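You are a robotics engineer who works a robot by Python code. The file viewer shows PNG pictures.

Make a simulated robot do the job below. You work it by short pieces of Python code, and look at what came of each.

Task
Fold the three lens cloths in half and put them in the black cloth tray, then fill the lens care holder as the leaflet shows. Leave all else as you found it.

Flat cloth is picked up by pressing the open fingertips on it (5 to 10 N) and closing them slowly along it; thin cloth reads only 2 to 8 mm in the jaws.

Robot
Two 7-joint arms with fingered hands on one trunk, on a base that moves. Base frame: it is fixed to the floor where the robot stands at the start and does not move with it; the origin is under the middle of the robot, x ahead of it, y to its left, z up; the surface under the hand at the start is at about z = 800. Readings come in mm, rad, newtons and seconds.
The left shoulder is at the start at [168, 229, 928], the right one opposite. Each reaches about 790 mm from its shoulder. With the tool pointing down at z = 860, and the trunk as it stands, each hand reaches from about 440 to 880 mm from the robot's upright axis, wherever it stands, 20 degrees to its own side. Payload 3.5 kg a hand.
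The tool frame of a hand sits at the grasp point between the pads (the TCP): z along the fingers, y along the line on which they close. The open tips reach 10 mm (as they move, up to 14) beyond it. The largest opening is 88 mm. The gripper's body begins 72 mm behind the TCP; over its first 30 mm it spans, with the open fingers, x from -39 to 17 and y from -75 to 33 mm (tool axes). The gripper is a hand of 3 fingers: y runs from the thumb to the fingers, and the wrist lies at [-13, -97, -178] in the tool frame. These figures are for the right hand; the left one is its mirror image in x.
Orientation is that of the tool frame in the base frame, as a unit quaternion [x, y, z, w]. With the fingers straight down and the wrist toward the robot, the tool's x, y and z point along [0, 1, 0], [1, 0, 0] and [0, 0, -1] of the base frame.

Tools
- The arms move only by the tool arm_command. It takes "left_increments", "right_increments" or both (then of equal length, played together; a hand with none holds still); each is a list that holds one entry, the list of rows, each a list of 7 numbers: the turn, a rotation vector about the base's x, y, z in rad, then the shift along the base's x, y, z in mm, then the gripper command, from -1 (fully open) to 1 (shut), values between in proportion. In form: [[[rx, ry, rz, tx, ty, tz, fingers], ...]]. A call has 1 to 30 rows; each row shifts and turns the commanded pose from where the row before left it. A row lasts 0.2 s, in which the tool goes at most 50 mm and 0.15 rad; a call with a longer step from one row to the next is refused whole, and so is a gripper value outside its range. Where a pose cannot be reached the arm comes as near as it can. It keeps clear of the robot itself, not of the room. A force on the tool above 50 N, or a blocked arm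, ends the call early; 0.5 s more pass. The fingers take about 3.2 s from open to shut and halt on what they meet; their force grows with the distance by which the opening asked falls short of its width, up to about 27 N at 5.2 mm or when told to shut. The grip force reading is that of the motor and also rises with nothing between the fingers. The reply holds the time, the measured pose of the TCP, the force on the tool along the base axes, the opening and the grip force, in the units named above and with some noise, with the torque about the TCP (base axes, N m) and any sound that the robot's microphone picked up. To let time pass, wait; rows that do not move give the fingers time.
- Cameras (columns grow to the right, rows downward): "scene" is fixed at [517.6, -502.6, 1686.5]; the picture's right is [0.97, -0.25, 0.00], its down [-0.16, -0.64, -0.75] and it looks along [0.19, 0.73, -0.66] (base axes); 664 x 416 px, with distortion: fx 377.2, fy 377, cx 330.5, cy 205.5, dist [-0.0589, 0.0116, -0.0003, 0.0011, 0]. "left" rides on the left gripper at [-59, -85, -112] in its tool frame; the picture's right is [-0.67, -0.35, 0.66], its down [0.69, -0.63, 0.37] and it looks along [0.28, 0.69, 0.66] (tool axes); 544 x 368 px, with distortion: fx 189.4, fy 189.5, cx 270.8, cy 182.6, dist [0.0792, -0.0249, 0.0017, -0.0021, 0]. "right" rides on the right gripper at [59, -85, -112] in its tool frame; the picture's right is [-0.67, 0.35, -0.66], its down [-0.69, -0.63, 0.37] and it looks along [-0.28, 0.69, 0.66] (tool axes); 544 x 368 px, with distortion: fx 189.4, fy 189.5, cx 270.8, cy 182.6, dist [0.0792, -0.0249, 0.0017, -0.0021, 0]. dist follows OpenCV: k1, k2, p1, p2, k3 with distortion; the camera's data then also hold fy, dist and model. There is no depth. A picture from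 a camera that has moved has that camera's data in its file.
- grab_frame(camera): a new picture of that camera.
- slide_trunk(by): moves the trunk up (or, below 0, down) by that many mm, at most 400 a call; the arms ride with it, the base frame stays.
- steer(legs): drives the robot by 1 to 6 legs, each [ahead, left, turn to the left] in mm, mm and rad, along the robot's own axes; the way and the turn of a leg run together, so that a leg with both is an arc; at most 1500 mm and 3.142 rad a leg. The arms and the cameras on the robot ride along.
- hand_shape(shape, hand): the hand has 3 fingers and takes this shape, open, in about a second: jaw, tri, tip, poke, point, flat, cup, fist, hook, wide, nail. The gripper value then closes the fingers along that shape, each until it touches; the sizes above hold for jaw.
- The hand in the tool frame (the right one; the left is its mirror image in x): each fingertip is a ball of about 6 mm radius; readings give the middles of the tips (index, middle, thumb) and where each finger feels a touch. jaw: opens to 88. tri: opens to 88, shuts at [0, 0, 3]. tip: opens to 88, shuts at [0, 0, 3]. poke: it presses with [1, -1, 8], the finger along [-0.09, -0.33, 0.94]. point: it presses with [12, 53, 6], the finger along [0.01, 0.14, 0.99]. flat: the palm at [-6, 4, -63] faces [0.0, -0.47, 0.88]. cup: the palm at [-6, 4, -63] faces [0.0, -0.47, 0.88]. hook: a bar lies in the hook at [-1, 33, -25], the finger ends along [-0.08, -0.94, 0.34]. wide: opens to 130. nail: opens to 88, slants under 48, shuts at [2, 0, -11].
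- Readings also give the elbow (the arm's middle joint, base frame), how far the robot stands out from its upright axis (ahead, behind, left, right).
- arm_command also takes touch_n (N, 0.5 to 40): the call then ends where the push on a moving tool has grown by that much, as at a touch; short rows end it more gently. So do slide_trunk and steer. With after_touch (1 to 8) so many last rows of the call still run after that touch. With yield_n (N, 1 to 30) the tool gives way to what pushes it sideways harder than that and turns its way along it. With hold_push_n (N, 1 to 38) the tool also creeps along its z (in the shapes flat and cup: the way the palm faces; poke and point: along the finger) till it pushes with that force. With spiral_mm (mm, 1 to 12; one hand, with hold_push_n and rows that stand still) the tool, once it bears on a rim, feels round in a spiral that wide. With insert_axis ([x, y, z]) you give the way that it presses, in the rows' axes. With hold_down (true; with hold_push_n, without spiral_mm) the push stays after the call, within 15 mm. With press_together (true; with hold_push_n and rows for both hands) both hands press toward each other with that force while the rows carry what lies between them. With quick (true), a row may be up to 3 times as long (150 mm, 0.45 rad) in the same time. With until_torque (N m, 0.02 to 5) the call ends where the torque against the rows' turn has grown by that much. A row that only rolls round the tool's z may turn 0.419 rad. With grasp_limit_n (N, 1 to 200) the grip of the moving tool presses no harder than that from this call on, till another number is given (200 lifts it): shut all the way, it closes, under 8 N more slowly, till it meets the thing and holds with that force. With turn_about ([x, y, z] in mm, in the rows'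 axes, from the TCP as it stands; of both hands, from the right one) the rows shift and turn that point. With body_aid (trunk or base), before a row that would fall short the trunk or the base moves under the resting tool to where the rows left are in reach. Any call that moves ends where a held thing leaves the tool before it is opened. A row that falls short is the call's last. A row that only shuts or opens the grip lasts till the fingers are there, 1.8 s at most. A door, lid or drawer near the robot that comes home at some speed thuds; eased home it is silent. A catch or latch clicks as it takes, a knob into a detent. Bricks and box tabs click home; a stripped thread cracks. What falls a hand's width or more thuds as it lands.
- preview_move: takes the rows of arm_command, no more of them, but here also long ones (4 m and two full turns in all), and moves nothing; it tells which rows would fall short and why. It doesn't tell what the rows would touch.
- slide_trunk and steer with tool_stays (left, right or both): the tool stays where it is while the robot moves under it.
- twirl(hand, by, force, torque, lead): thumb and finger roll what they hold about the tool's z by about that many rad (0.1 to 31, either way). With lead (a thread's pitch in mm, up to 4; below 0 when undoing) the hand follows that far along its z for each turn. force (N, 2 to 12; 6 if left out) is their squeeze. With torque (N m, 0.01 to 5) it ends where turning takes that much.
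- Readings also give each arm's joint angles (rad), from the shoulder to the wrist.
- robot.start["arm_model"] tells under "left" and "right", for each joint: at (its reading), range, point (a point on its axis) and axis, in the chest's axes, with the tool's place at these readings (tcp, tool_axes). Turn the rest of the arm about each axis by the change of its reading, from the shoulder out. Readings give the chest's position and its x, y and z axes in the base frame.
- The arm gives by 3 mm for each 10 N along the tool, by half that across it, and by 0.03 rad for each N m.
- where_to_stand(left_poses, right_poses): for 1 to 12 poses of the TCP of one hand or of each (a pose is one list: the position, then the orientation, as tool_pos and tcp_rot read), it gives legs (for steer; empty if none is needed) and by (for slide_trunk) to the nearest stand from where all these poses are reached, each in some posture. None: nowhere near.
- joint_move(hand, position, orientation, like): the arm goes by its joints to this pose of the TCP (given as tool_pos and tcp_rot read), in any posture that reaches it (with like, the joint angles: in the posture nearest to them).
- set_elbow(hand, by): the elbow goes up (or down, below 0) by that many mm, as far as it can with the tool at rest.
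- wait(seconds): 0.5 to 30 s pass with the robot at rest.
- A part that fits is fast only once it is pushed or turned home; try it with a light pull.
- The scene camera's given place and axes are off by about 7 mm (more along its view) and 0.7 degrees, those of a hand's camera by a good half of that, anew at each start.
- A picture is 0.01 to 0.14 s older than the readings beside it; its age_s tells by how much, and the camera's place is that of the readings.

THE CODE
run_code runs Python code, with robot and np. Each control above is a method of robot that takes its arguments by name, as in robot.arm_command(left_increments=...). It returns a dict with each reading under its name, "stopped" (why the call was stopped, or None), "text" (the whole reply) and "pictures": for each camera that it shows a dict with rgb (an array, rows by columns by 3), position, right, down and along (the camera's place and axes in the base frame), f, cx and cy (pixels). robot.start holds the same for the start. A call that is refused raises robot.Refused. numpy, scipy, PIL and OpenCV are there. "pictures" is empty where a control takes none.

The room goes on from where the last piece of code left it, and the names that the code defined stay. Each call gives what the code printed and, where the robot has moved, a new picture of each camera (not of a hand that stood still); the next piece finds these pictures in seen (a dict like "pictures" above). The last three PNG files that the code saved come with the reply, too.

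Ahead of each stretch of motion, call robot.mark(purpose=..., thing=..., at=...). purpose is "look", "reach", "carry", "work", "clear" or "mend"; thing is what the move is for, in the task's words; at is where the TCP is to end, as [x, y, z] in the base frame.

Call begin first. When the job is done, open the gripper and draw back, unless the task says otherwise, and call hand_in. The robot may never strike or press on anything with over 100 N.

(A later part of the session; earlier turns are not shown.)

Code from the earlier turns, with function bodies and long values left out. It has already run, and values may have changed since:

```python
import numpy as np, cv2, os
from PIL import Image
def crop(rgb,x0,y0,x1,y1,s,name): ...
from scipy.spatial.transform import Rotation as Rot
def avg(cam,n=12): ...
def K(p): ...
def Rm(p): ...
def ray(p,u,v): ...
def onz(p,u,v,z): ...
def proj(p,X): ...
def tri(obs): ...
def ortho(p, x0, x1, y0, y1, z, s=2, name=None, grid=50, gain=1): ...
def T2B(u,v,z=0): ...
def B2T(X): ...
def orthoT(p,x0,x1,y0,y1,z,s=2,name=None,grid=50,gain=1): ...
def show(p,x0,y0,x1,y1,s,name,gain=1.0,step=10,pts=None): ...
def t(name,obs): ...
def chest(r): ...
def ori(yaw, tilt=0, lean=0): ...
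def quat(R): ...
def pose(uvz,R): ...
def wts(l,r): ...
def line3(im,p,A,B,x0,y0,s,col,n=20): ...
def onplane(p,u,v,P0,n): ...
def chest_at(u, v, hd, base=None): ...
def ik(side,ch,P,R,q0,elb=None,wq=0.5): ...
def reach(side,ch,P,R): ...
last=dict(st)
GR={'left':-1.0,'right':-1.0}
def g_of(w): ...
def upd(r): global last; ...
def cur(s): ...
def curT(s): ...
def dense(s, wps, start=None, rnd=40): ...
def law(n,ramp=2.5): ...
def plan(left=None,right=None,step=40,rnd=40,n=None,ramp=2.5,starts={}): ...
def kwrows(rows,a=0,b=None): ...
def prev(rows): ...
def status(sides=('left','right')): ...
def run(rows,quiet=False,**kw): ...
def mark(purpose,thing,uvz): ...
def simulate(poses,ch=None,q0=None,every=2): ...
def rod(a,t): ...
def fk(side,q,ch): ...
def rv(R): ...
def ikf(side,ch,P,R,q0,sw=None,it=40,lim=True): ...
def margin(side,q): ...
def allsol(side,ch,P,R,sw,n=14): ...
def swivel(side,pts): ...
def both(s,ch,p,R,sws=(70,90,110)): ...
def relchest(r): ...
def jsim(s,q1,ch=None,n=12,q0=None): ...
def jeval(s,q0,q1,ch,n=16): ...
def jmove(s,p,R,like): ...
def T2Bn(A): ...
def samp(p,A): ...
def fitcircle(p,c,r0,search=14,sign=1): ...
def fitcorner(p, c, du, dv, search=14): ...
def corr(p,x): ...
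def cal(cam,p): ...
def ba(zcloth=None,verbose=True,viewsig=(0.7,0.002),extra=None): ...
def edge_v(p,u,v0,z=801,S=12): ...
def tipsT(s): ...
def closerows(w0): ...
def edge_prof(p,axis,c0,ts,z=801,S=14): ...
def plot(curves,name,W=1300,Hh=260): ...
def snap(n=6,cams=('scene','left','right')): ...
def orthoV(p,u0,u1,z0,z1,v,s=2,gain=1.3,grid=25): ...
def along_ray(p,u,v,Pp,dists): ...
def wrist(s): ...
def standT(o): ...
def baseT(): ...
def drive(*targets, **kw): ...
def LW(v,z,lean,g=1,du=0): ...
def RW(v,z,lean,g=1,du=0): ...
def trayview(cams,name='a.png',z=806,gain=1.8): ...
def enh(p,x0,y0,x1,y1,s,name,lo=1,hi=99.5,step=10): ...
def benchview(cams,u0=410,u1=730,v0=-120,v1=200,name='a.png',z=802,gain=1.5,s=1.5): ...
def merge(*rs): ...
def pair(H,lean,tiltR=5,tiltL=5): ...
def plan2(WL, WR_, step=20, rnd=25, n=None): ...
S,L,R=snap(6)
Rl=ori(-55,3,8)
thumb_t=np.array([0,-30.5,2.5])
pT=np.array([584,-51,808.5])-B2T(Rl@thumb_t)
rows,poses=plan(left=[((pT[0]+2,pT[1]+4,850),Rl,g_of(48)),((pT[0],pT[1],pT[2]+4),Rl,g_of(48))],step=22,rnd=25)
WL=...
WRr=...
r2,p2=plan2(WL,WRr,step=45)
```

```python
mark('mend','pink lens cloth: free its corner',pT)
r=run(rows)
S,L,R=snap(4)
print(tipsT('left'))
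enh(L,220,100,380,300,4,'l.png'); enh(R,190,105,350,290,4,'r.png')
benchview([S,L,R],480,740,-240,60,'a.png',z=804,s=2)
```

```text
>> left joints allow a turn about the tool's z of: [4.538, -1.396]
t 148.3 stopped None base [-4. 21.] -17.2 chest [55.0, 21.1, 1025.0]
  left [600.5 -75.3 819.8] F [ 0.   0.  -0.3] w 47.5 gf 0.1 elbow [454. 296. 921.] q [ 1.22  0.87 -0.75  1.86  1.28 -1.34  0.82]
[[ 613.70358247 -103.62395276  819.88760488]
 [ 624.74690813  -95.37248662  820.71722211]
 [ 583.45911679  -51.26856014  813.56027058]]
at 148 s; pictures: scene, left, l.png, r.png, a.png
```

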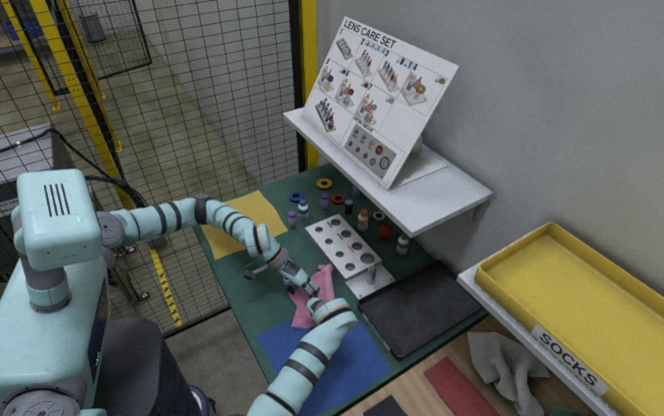

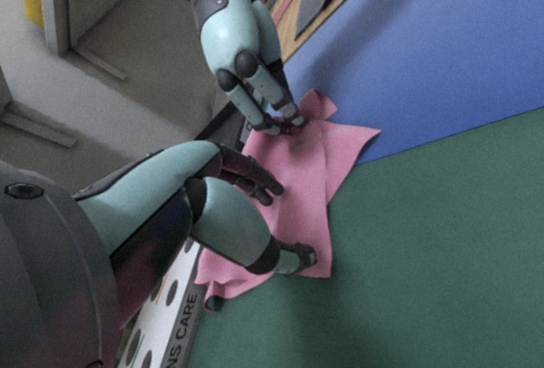

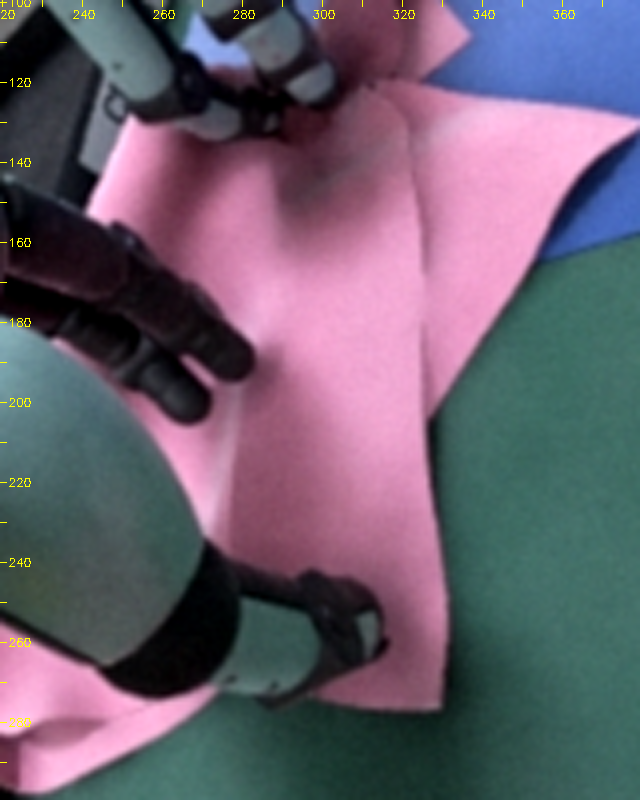

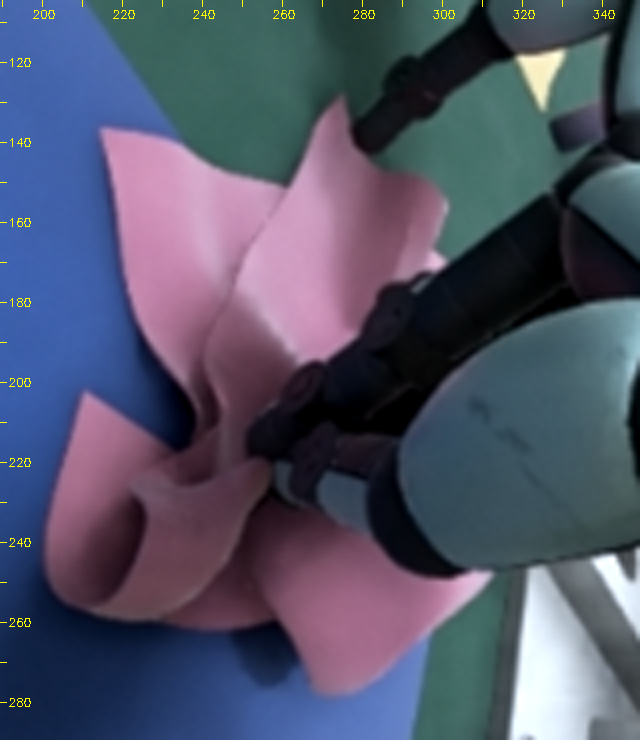

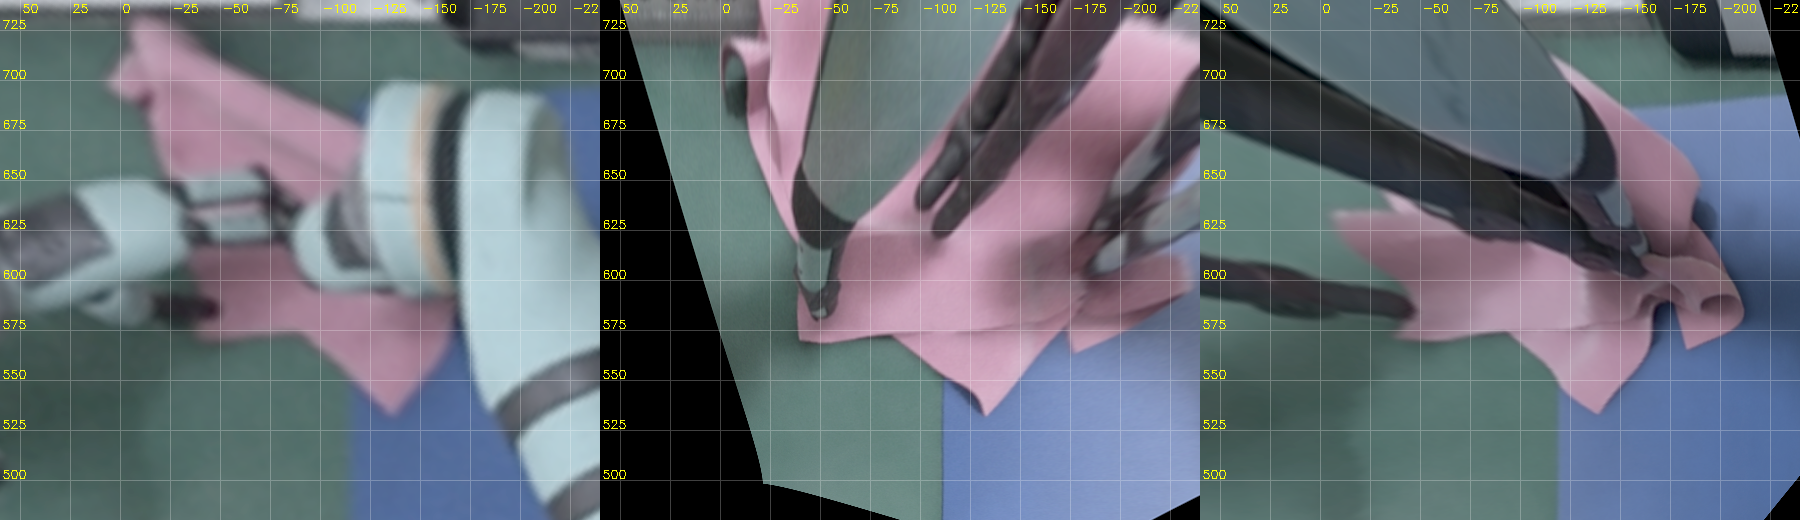

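```python
g=GR['left']
r=run({'left':[[0,0,0,0,0,-3,g],[0,0,0,0,0,-1.5,g],[0,0,0,0,0,0,g],[0,0,0,0,0,0,g]]},hold_push_n=5)
print(tipsT('left'))
fz=last['left_ft_force'][2]
if 2.5<abs(fz)<9:
    pl=curT('left'); pr=curT('right')
    rows,poses=plan2([((pl[0]-22,pl[1]+55,pl[2]),cur('left')[1],g)],[((pr[0]-10,pr[1]+40,pr[2]),cur('right')[1],1.0)],step=12)
    mark('mend','pink lens cloth: free its corner',(pl[0]-22,pl[1]+55,pl[2]))
    r=run(rows)
    print(tipsT('left'))
S,L,R=snap(4)
enh(L,220,60,400,300,4,'l.png'); enh(R,190,105,350,290,4,'r.png')
benchview([S,L,R],480,740,-220,80,'a.png',z=804,s=2)
```

```text
>> left joints allow a turn about the tool's z of: [4.538, -1.396]
t 149.3 stopped None base [-4. 21.] -17.2 chest [54.2, 20.9, 1025.1]
  left [600.2 -75.3 814.4] F [-1.2 -0.8  6.7] w 47.6 gf 0.0 elbow [453. 296. 918.] q [ 1.21  0.87 -0.76  1.85  1.27 -1.33  0.81]
[[ 613.39343765 -103.62752475  814.36797957]
 [ 624.43551504  -95.37704237  815.22358891]
 [ 583.13419828  -51.25403179  808.26505672]]
   >> left joints allow a turn about the tool's z of: [4.712, -1.396] | right joints allow a turn about the tool's z of: [0.873, -0.873]
t 151.0 stopped None base [-4. 21.] -17.2 chest [54.5, 20.9, 1025.0]
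  left [578.5 -21.3 814.5] F [ 1.9 -4.6  5.3] w 49.4 gf 0.1 elbow [432. 352. 926.] q [ 1.09  1.04 -0.69  2.04  1.3  -1.29  0.82]
  right [ 589.6 -134.   825.1] F [-0.1  0.3  0. ] w 0.0 gf 27.0 elbow [ 309. -372.  975.] q [ 1.59  0.57 -1.    1.18 -1.71  1.38  1.61]
[[591.83748758 -49.62017052 814.61025072]
 [602.8563364  -41.33827081 815.46178348]
 [561.46958017   4.3434963  808.79450802]]
at 151 s; pictures: scene, right, left, l.png, r.png, a.png
```

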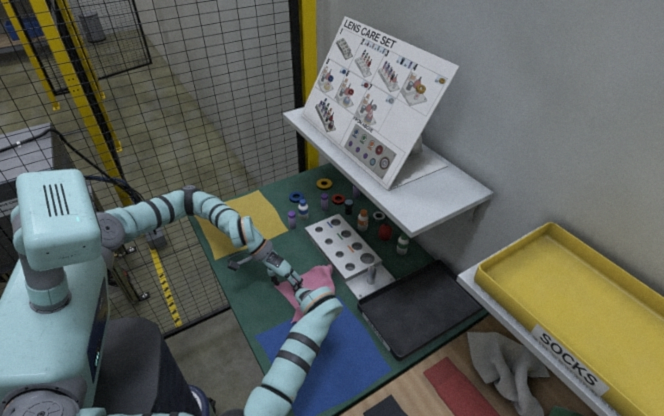

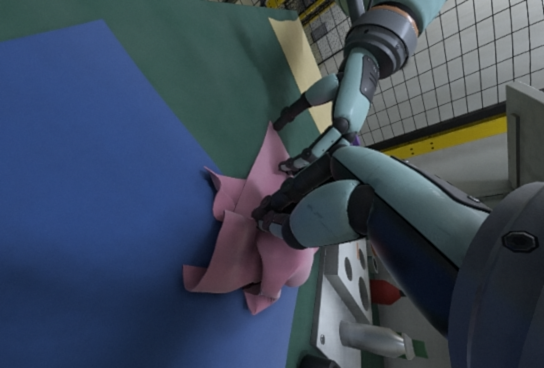

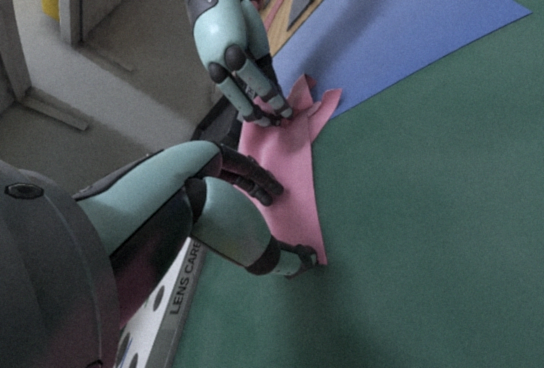

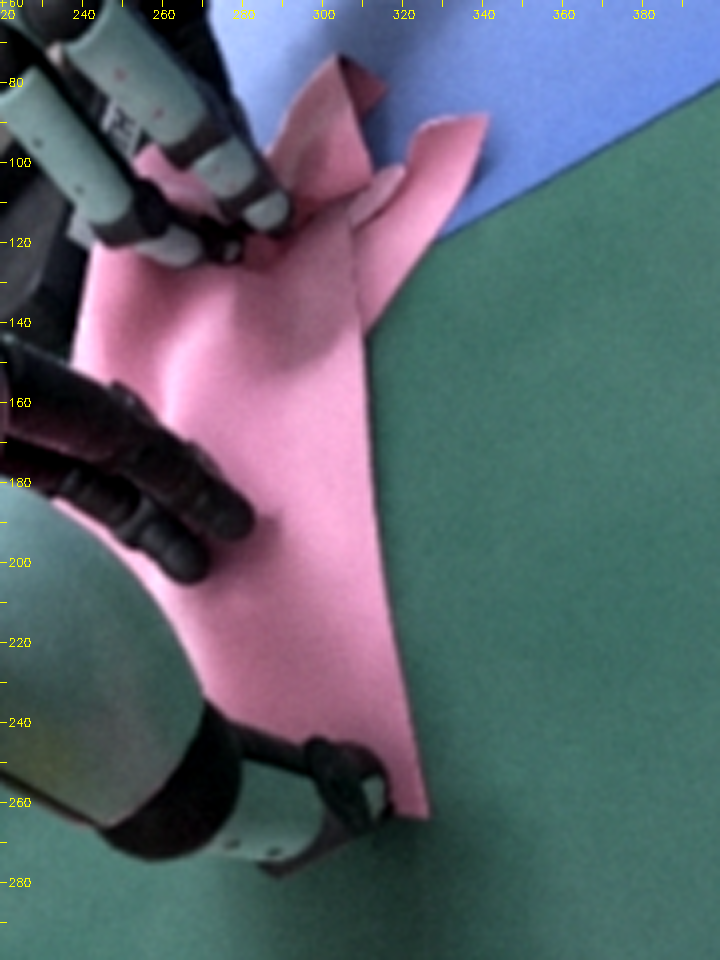

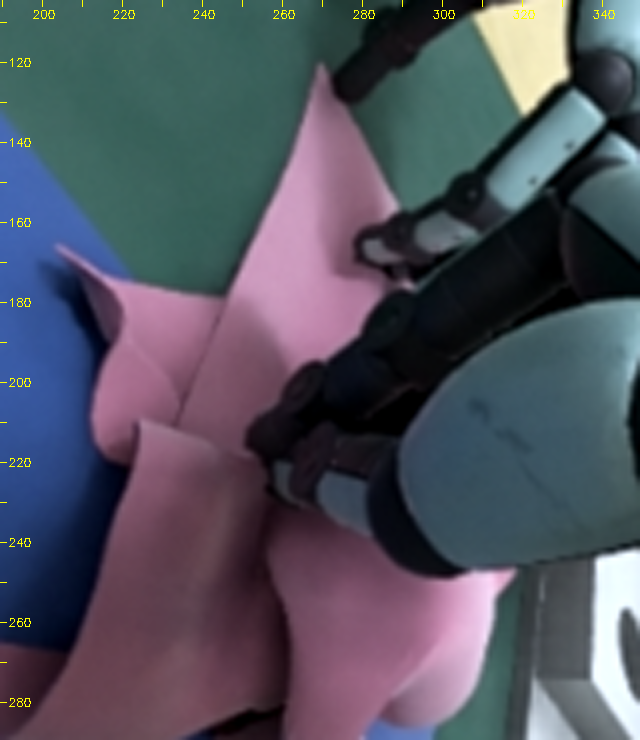

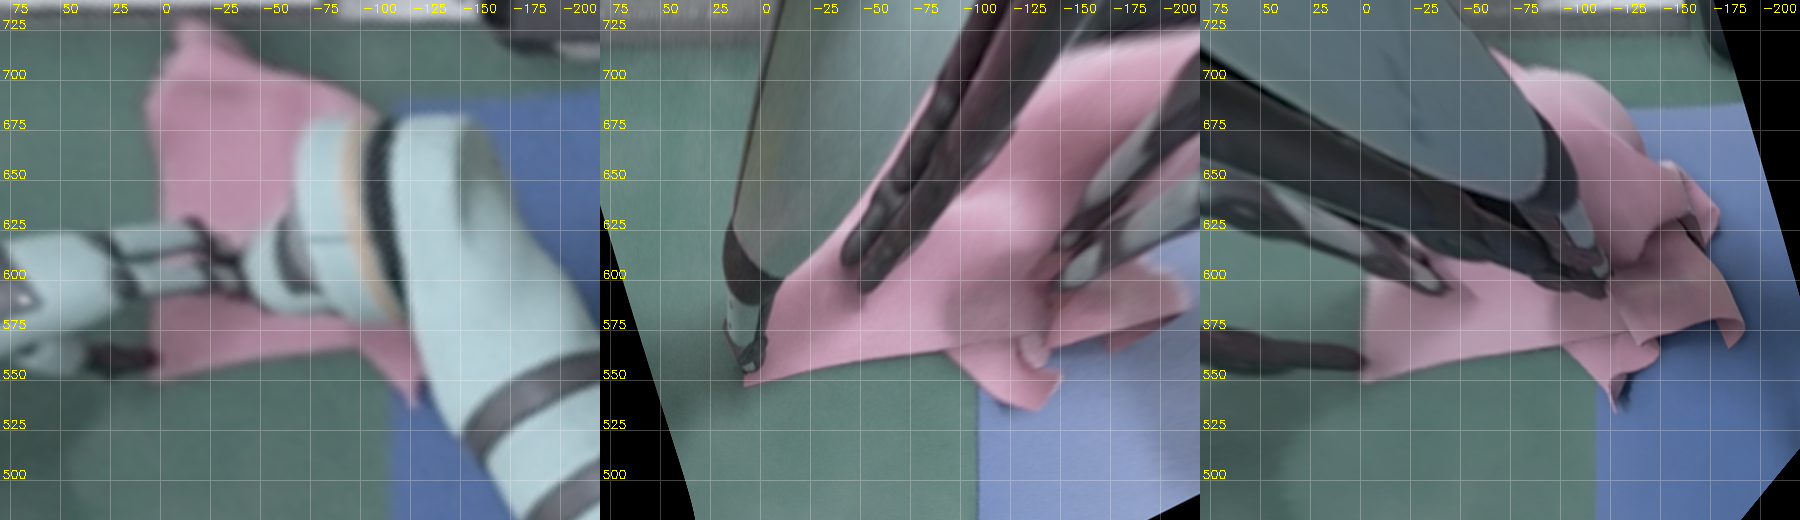

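```python
Rl=ori(-70,3,0.7); w=45
pT=np.array([564,-6.5,808.3])-B2T(Rl@np.array([0,-29,2.5]))
print(pT)
pl=curT('left')
rows,poses=plan(left=[((pl[0],pl[1]-1,pl[2]+7),ori(-57,3,6),g_of(w)),((pT[0],pT[1],pT[2]+8),Rl,g_of(w)),((pT[0],pT[1],pT[2]+3.5),Rl,g_of(w))],step=14,rnd=6)
mark('mend','pink lens cloth: grip its corner',pT)
r=run(rows)
print(tipsT('left'))
S,L,R=snap(4)
enh(L,220,60,400,300,4,'l.png'); enh(R,190,105,350,290,4,'r.png')
benchview([S,L,R],480,740,-220,80,'a.png',z=804,s=2)
```

```text
[573.76703365 -33.77144005 811.15019499]
   >> left joints allow a turn about the tool's z of: [2.094, -1.396] | stopped in row 4 (left hand): the held thing left the tool; the commanded pose is now the measured one
STOPPED stopped in row 4 (left hand): the held thing left the tool; the commanded pose is now the measured one
t 152.2 stopped stopped in row 4 (left hand): the held thing left the tool; the commanded pose is now the measured one base [-4. 21.] -17.2 chest [54.9, 21.4, 1024.9]
  left [577.6 -23.4 818.6] F [ 1.   1.4 -0.3] w 40.9 gf 0.1 elbow [439. 346. 935.] q [ 1.14  1.04 -0.71  2.    1.41 -1.32  0.74]
[[ 5.88201409e+02 -5.06009463e+01  8.17490315e+02]
 [ 5.99744697e+02 -4.33880034e+01  8.17651436e+02]
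 [ 5.63087776e+02 -9.39347739e-02  8.13330121e+02]]
at 152 s; pictures: scene, left, l.png, r.png, a.png
```

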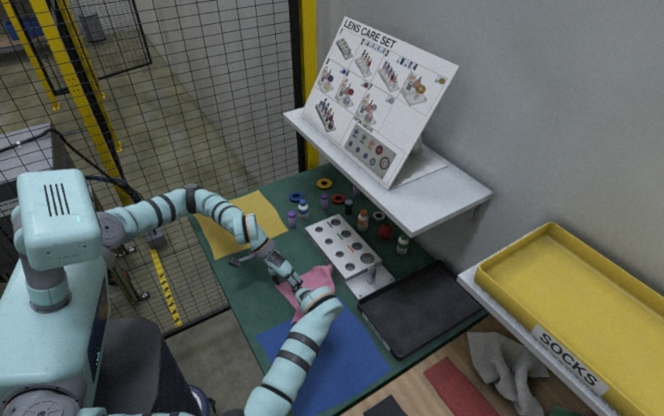

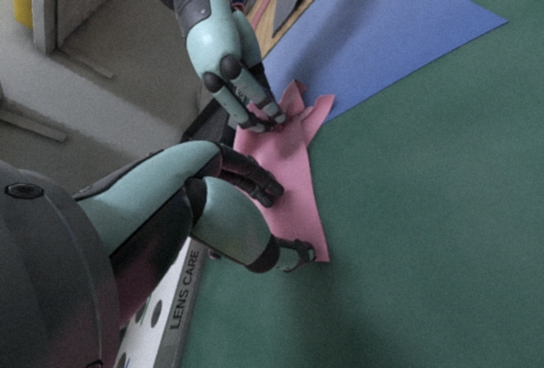

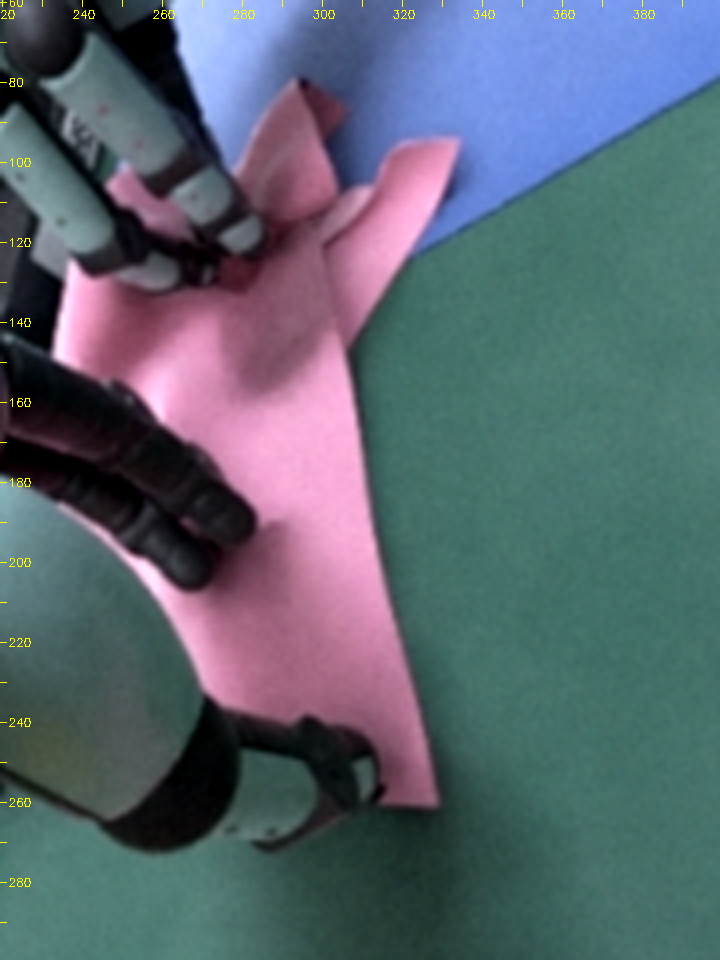

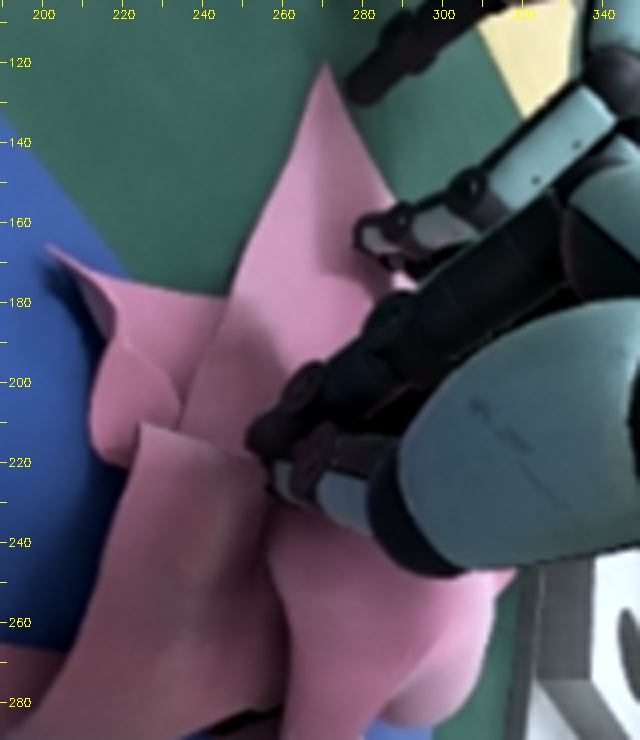

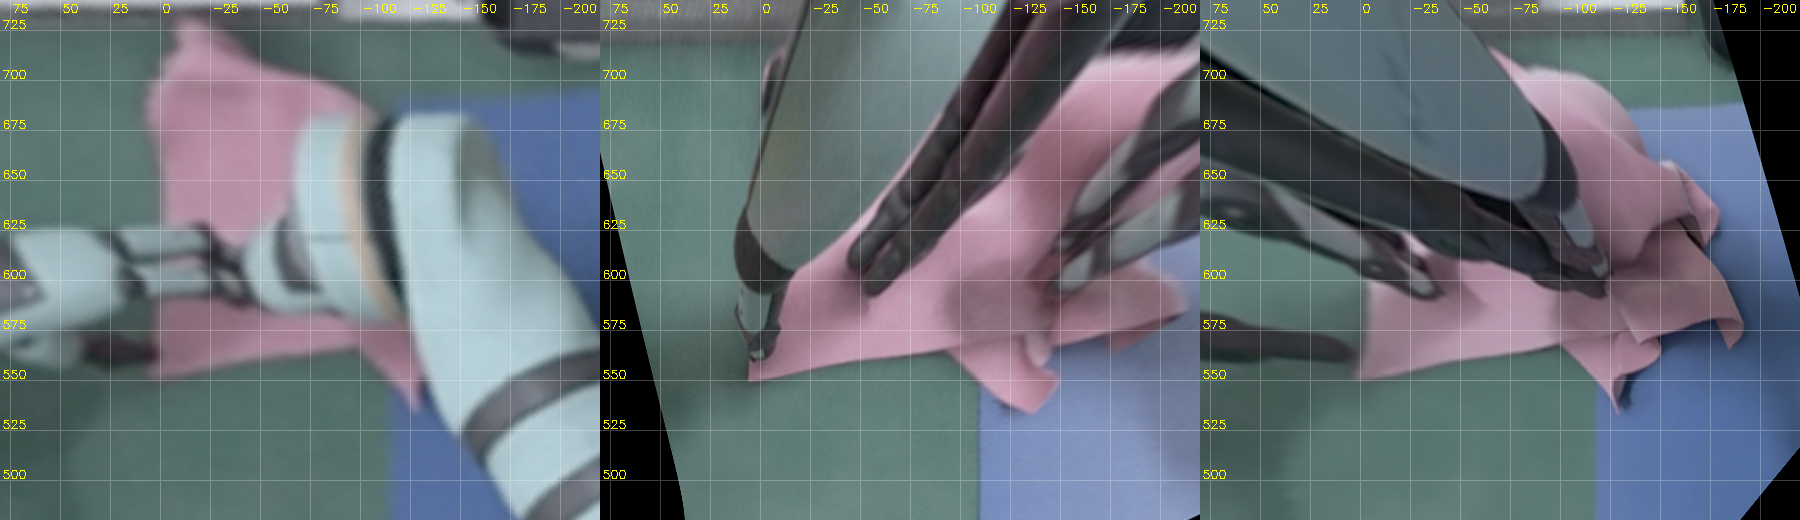

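```python
Rl=ori(-70,3,0.7); w=46
pT=np.array([564,-7.5,808.3])-B2T(Rl@np.array([0,-29.5,2.5]))
rows,poses=plan(left=[((pT[0],pT[1],pT[2]+7),Rl,g_of(w)),((pT[0],pT[1],pT[2]+3.5),Rl,g_of(w))],step=14,rnd=6)
r=run(rows)
print(tipsT('left'))
g=GR['left']
tp=tipsT('left')
if not r['stopped'] and np.ptp(tp[:,2])<2:
    r=run({'left':[[0,0,0,0,0,-3,g],[0,0,0,0,0,0,g],[0,0,0,0,0,0,g],[0,0,0,0,0,0,g],[0,0,0,0,0,0,1.0],[0,0,0,0,0,0,1.0],[0,0,0,0,0,0,1.0]]},hold_push_n=7)
    print(tipsT('left'))
S,L,R=snap(4)
enh(L,220,60,400,300,4,'l.png'); enh(R,190,105,350,290,4,'r.png')
benchview([S,L,R],480,740,-220,80,'a.png',z=804,s=2)
```

```text
>> left joints allow a turn about the tool's z of: [1.92, -1.571]
t 154.1 stopped None base [-4. 21.] -17.2 chest [55.0, 21.4, 1025.0]
  left [573.6 -35.3 815. ] F [1.3 1.1 1.1] w 45.0 gf 0.1 elbow [449. 327. 940.] q [ 1.21  1.   -0.75  1.9   1.58 -1.35  0.51]
[[578.93913276 -64.00871064 811.55047947]
 [592.52643    -58.94572337 811.96462131]
 [564.28154299  -7.60563593 812.00679643]]
   >> left joints allow a turn about the tool's z of: [1.92, -1.571] | stopped in row 7 (left hand): the held thing left the tool; the commanded pose is now the measured one
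STOPPED stopped in row 7 (left hand): the held thing left the tool; the commanded pose is now the measured one
t 157.8 stopped stopped in row 7 (left hand): the held thing left the tool; the commanded pose is now the measured one base [-4. 21.] -17.2 chest [53.9, 21.3, 1025.1]
  left [573.5 -35.4 810.1] F [-0.3  1.1  5.1] w 0.0 gf 0.0 elbow [448. 328. 937.] q [ 1.2   0.99 -0.75  1.89  1.57 -1.34  0.5 ]
[[570.45792063 -39.29405626 807.01006266]
 [580.47237529 -28.38557974 808.30846085]
 [570.4854525  -29.89942948 808.04458167]]
at 158 s; pictures: scene, left, l.png, r.png, a.png
```

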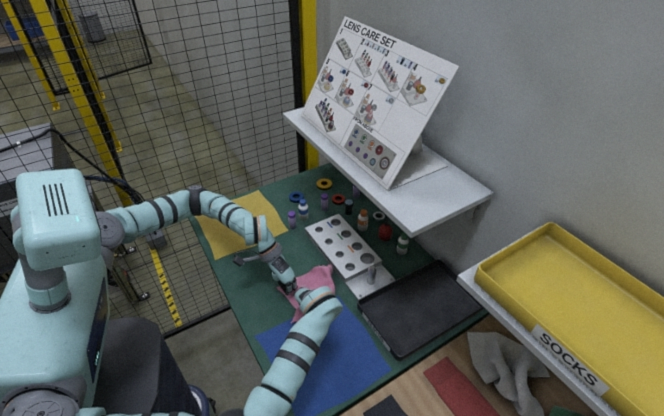

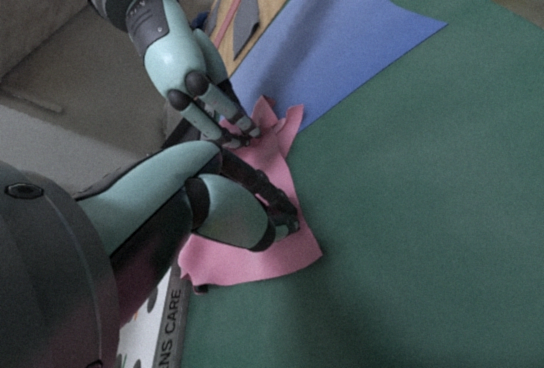

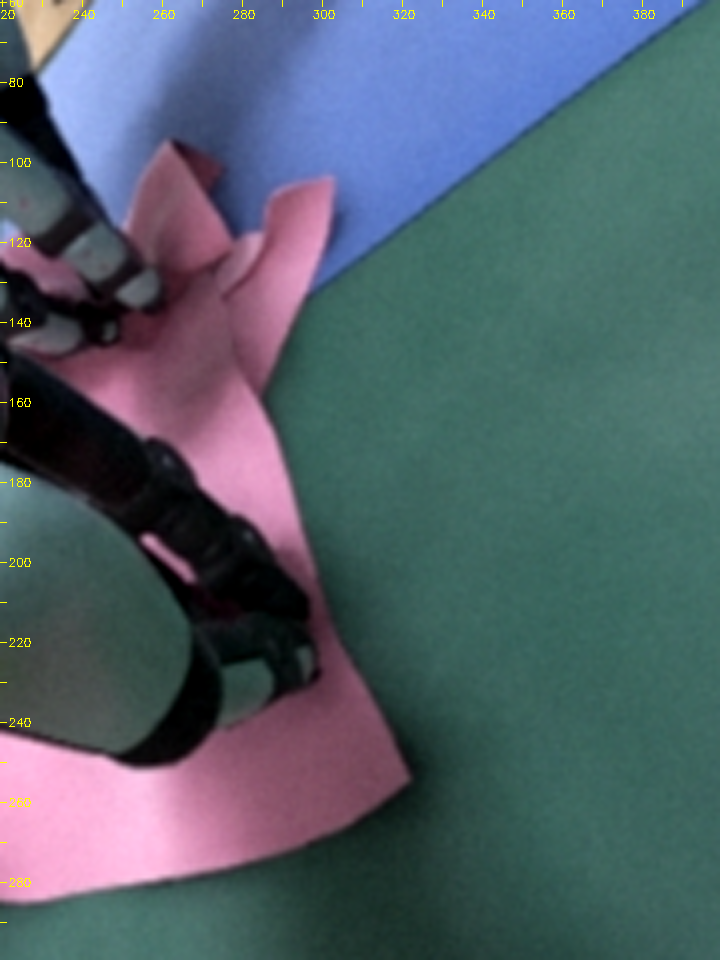

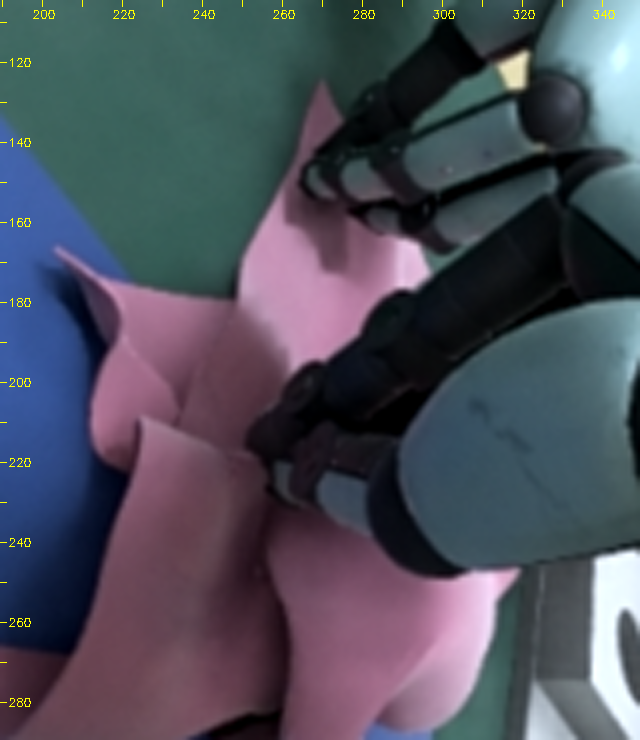

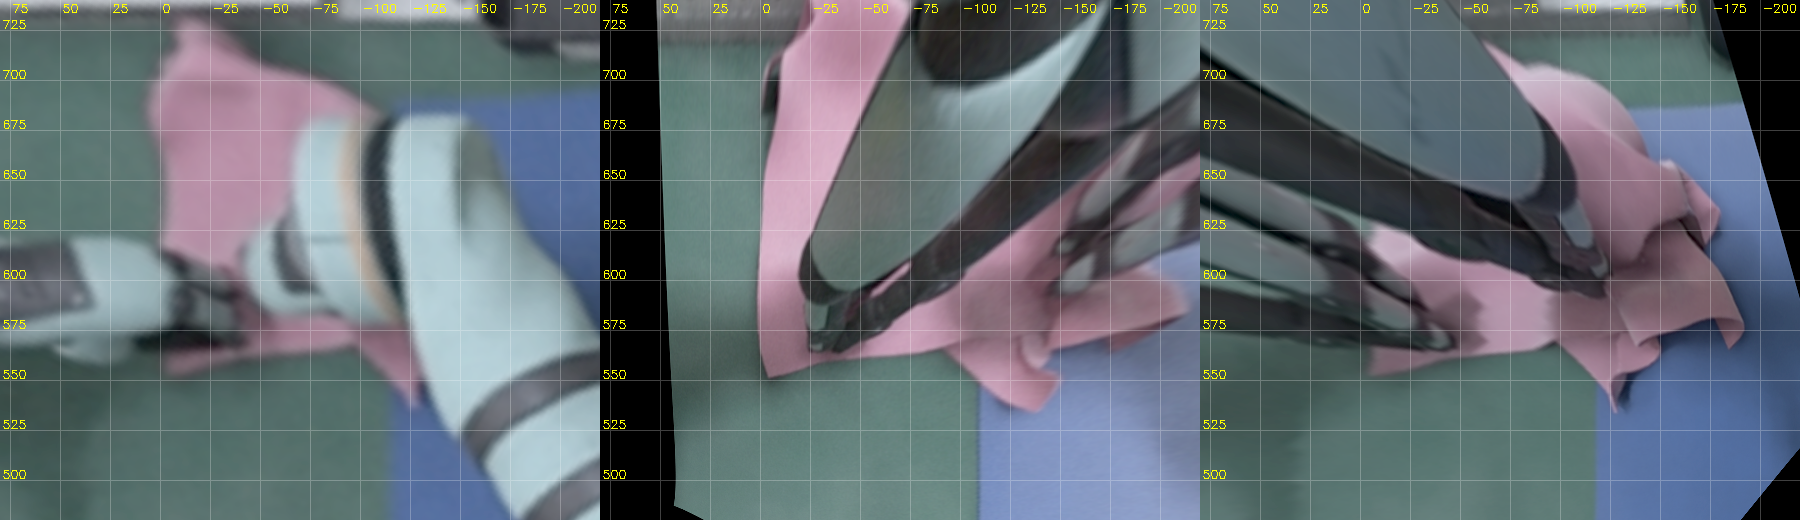

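```python
Rl=ori(2,0,0.7); w=68
pT=np.array([565,-17,808.3])-B2T(Rl@np.array([0,-40.3,2.0]))
print(pT)
pl=curT('left')
rows,poses=plan(left=[((pl[0],pl[1],pl[2]+14),cur('left')[1],g_of(30)),((pT[0]-6,pT[1]-3,832),ori(-12,1,0.7),g_of(w)),((pT[0],pT[1],828),Rl,g_of(w)),((pT[0],pT[1],pT[2]+4.5),Rl,g_of(w))],step=22,rnd=10)
for i,x in enumerate(rows['left']):
    if i>=2: x[6]=g_of(w)
    else: x[6]=1.0
o=prev(rows)
mark('mend','pink lens cloth: grip its corner',pT)
if 'every row' in o['text']:
    r=run(rows)
print(tipsT('left'))
S,L,R=snap(4)
enh(L,200,100,400,330,4,'l.png'); enh(R,190,105,350,290,4,'r.png')
benchview([S,L,R],480,740,-220,80,'a.png',z=804,s=2)
```

```text
[605.24802544 -15.59450798 810.79219587]
preview: 23 rows every row is in reach
left fingertips at the last pose, as now bent (base frame): [[587.0, 162.0, 810.0], [576.0, 173.0, 811.0], [578.0, 163.0, 811.0]]
   >> left joints allow a turn about the tool's z of: [2.967, -0.524]
t 162.8 stopped None base [-4. 21.] -17.2 chest [55.1, 21.1, 1024.9]
  left [606.2 -15.3 813.3] F [1.  1.5 0.2] w 68.6 gf 0.0 elbow [471. 279. 966.] q [ 1.42  0.9  -1.01  1.91  1.43 -2.07  2.22]
[[646.1697866  -18.67206821 809.97749897]
 [646.51337601  -4.85776871 811.1338189 ]
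 [564.97643787 -16.75407202 808.78526926]]
at 163 s; pictures: scene, left, l.png, r.png, a.png
```

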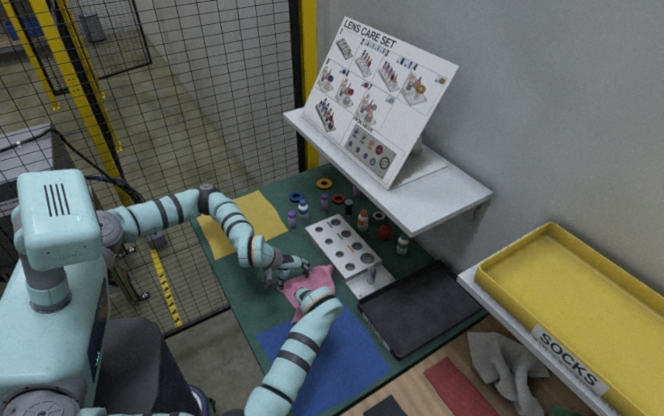

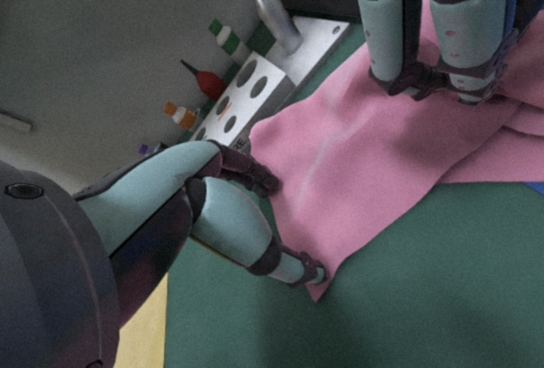

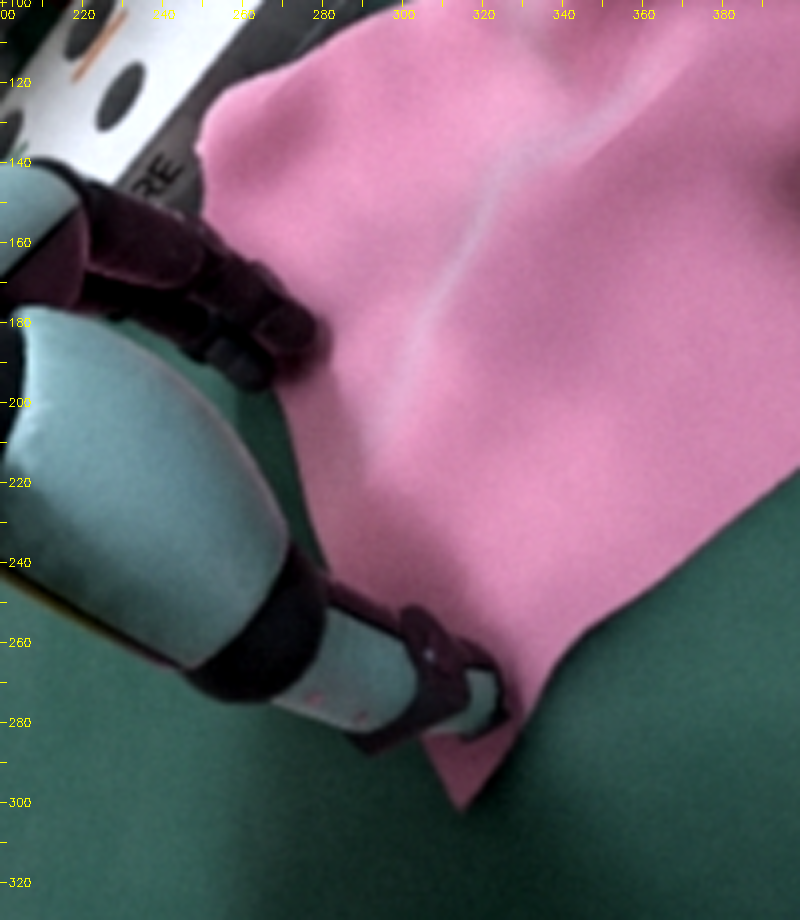

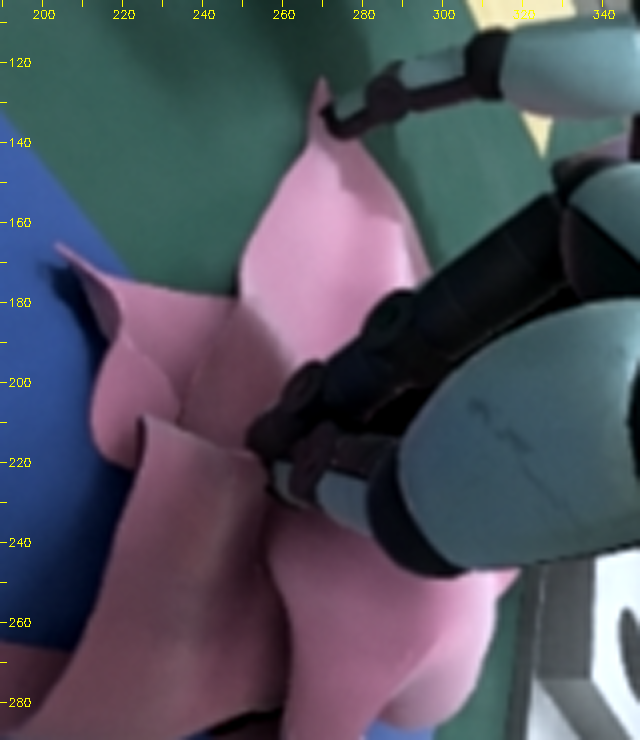

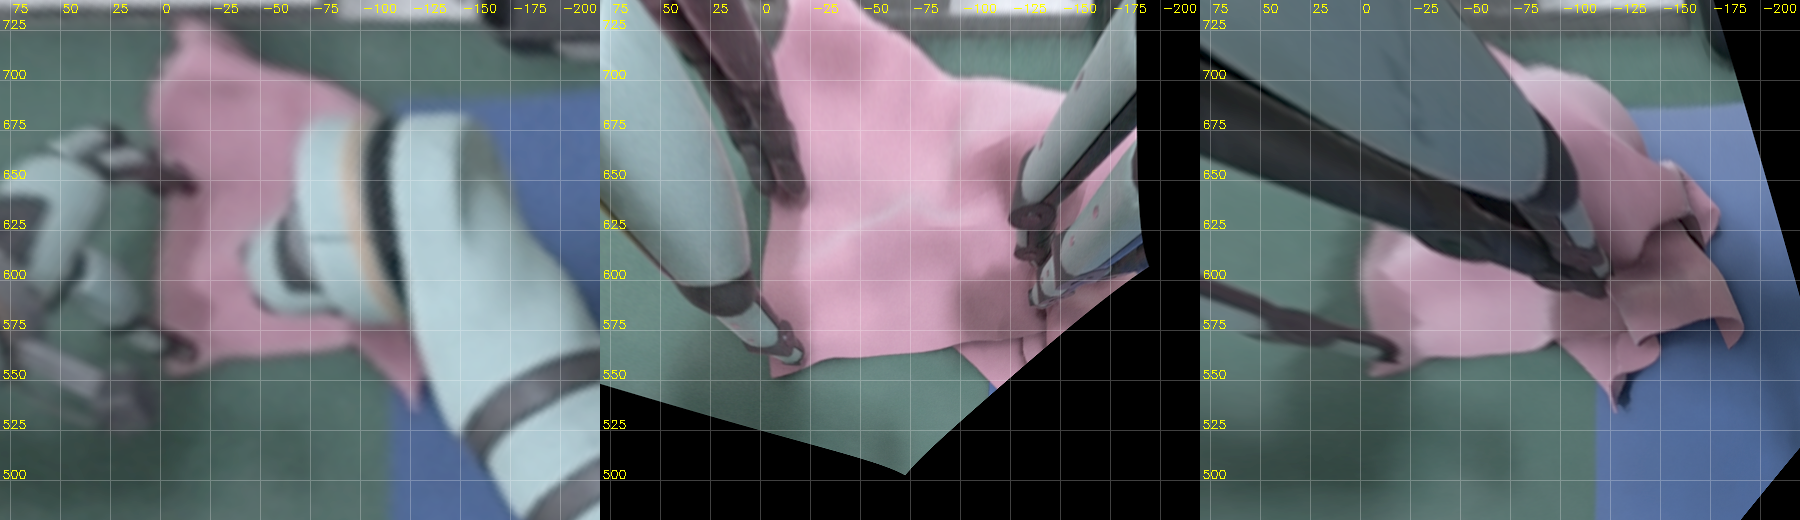

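```python
g=GR['left']
Rc=cur('left')[1]; rv=list(Rot.from_matrix(ori(2,0,-0.2)@Rc.T).as_rotvec()); print(np.degrees(rv))
r=run({'left':[[float(a) for a in rv]+[0,0,-2,g],[0,0,0,0,0,0,g],[0,0,0,0,0,0,g],[0,0,0,0,0,0,g],[0,0,0,0,0,0,1.0],[0,0,0,0,0,0,1.0],[0,0,0,0,0,0,1.0]]},hold_push_n=7)
print(tipsT('left'))
S,L,R=snap(4)
enh(L,200,100,400,330,4,'l.png'); enh(R,190,105,350,290,4,'r.png')
benchview([S,L,R],480,740,-220,80,'a.png',z=804,s=2)
```

```text
[-0.52101826  0.93310268  0.17592063]
   >> left joints allow a turn about the tool's z of: [2.967, -0.524]
t 166.5 stopped None base [-4. 21.] -17.2 chest [54.4, 21.2, 1025.1]
  left [606.  -15.4 808.9] F [1.  0.4 4.5] w 16.4 gf 26.9 elbow [471. 278. 963.] q [ 1.41  0.9  -1.    1.89  1.44 -2.06  2.22]
[[616.90294365 -19.77451421 806.62013116]
 [618.43771558  -5.79000967 808.54317762]
 [608.76495477 -17.89206399 811.78632107]]
at 167 s; pictures: scene, left, l.png, r.png, a.png
```

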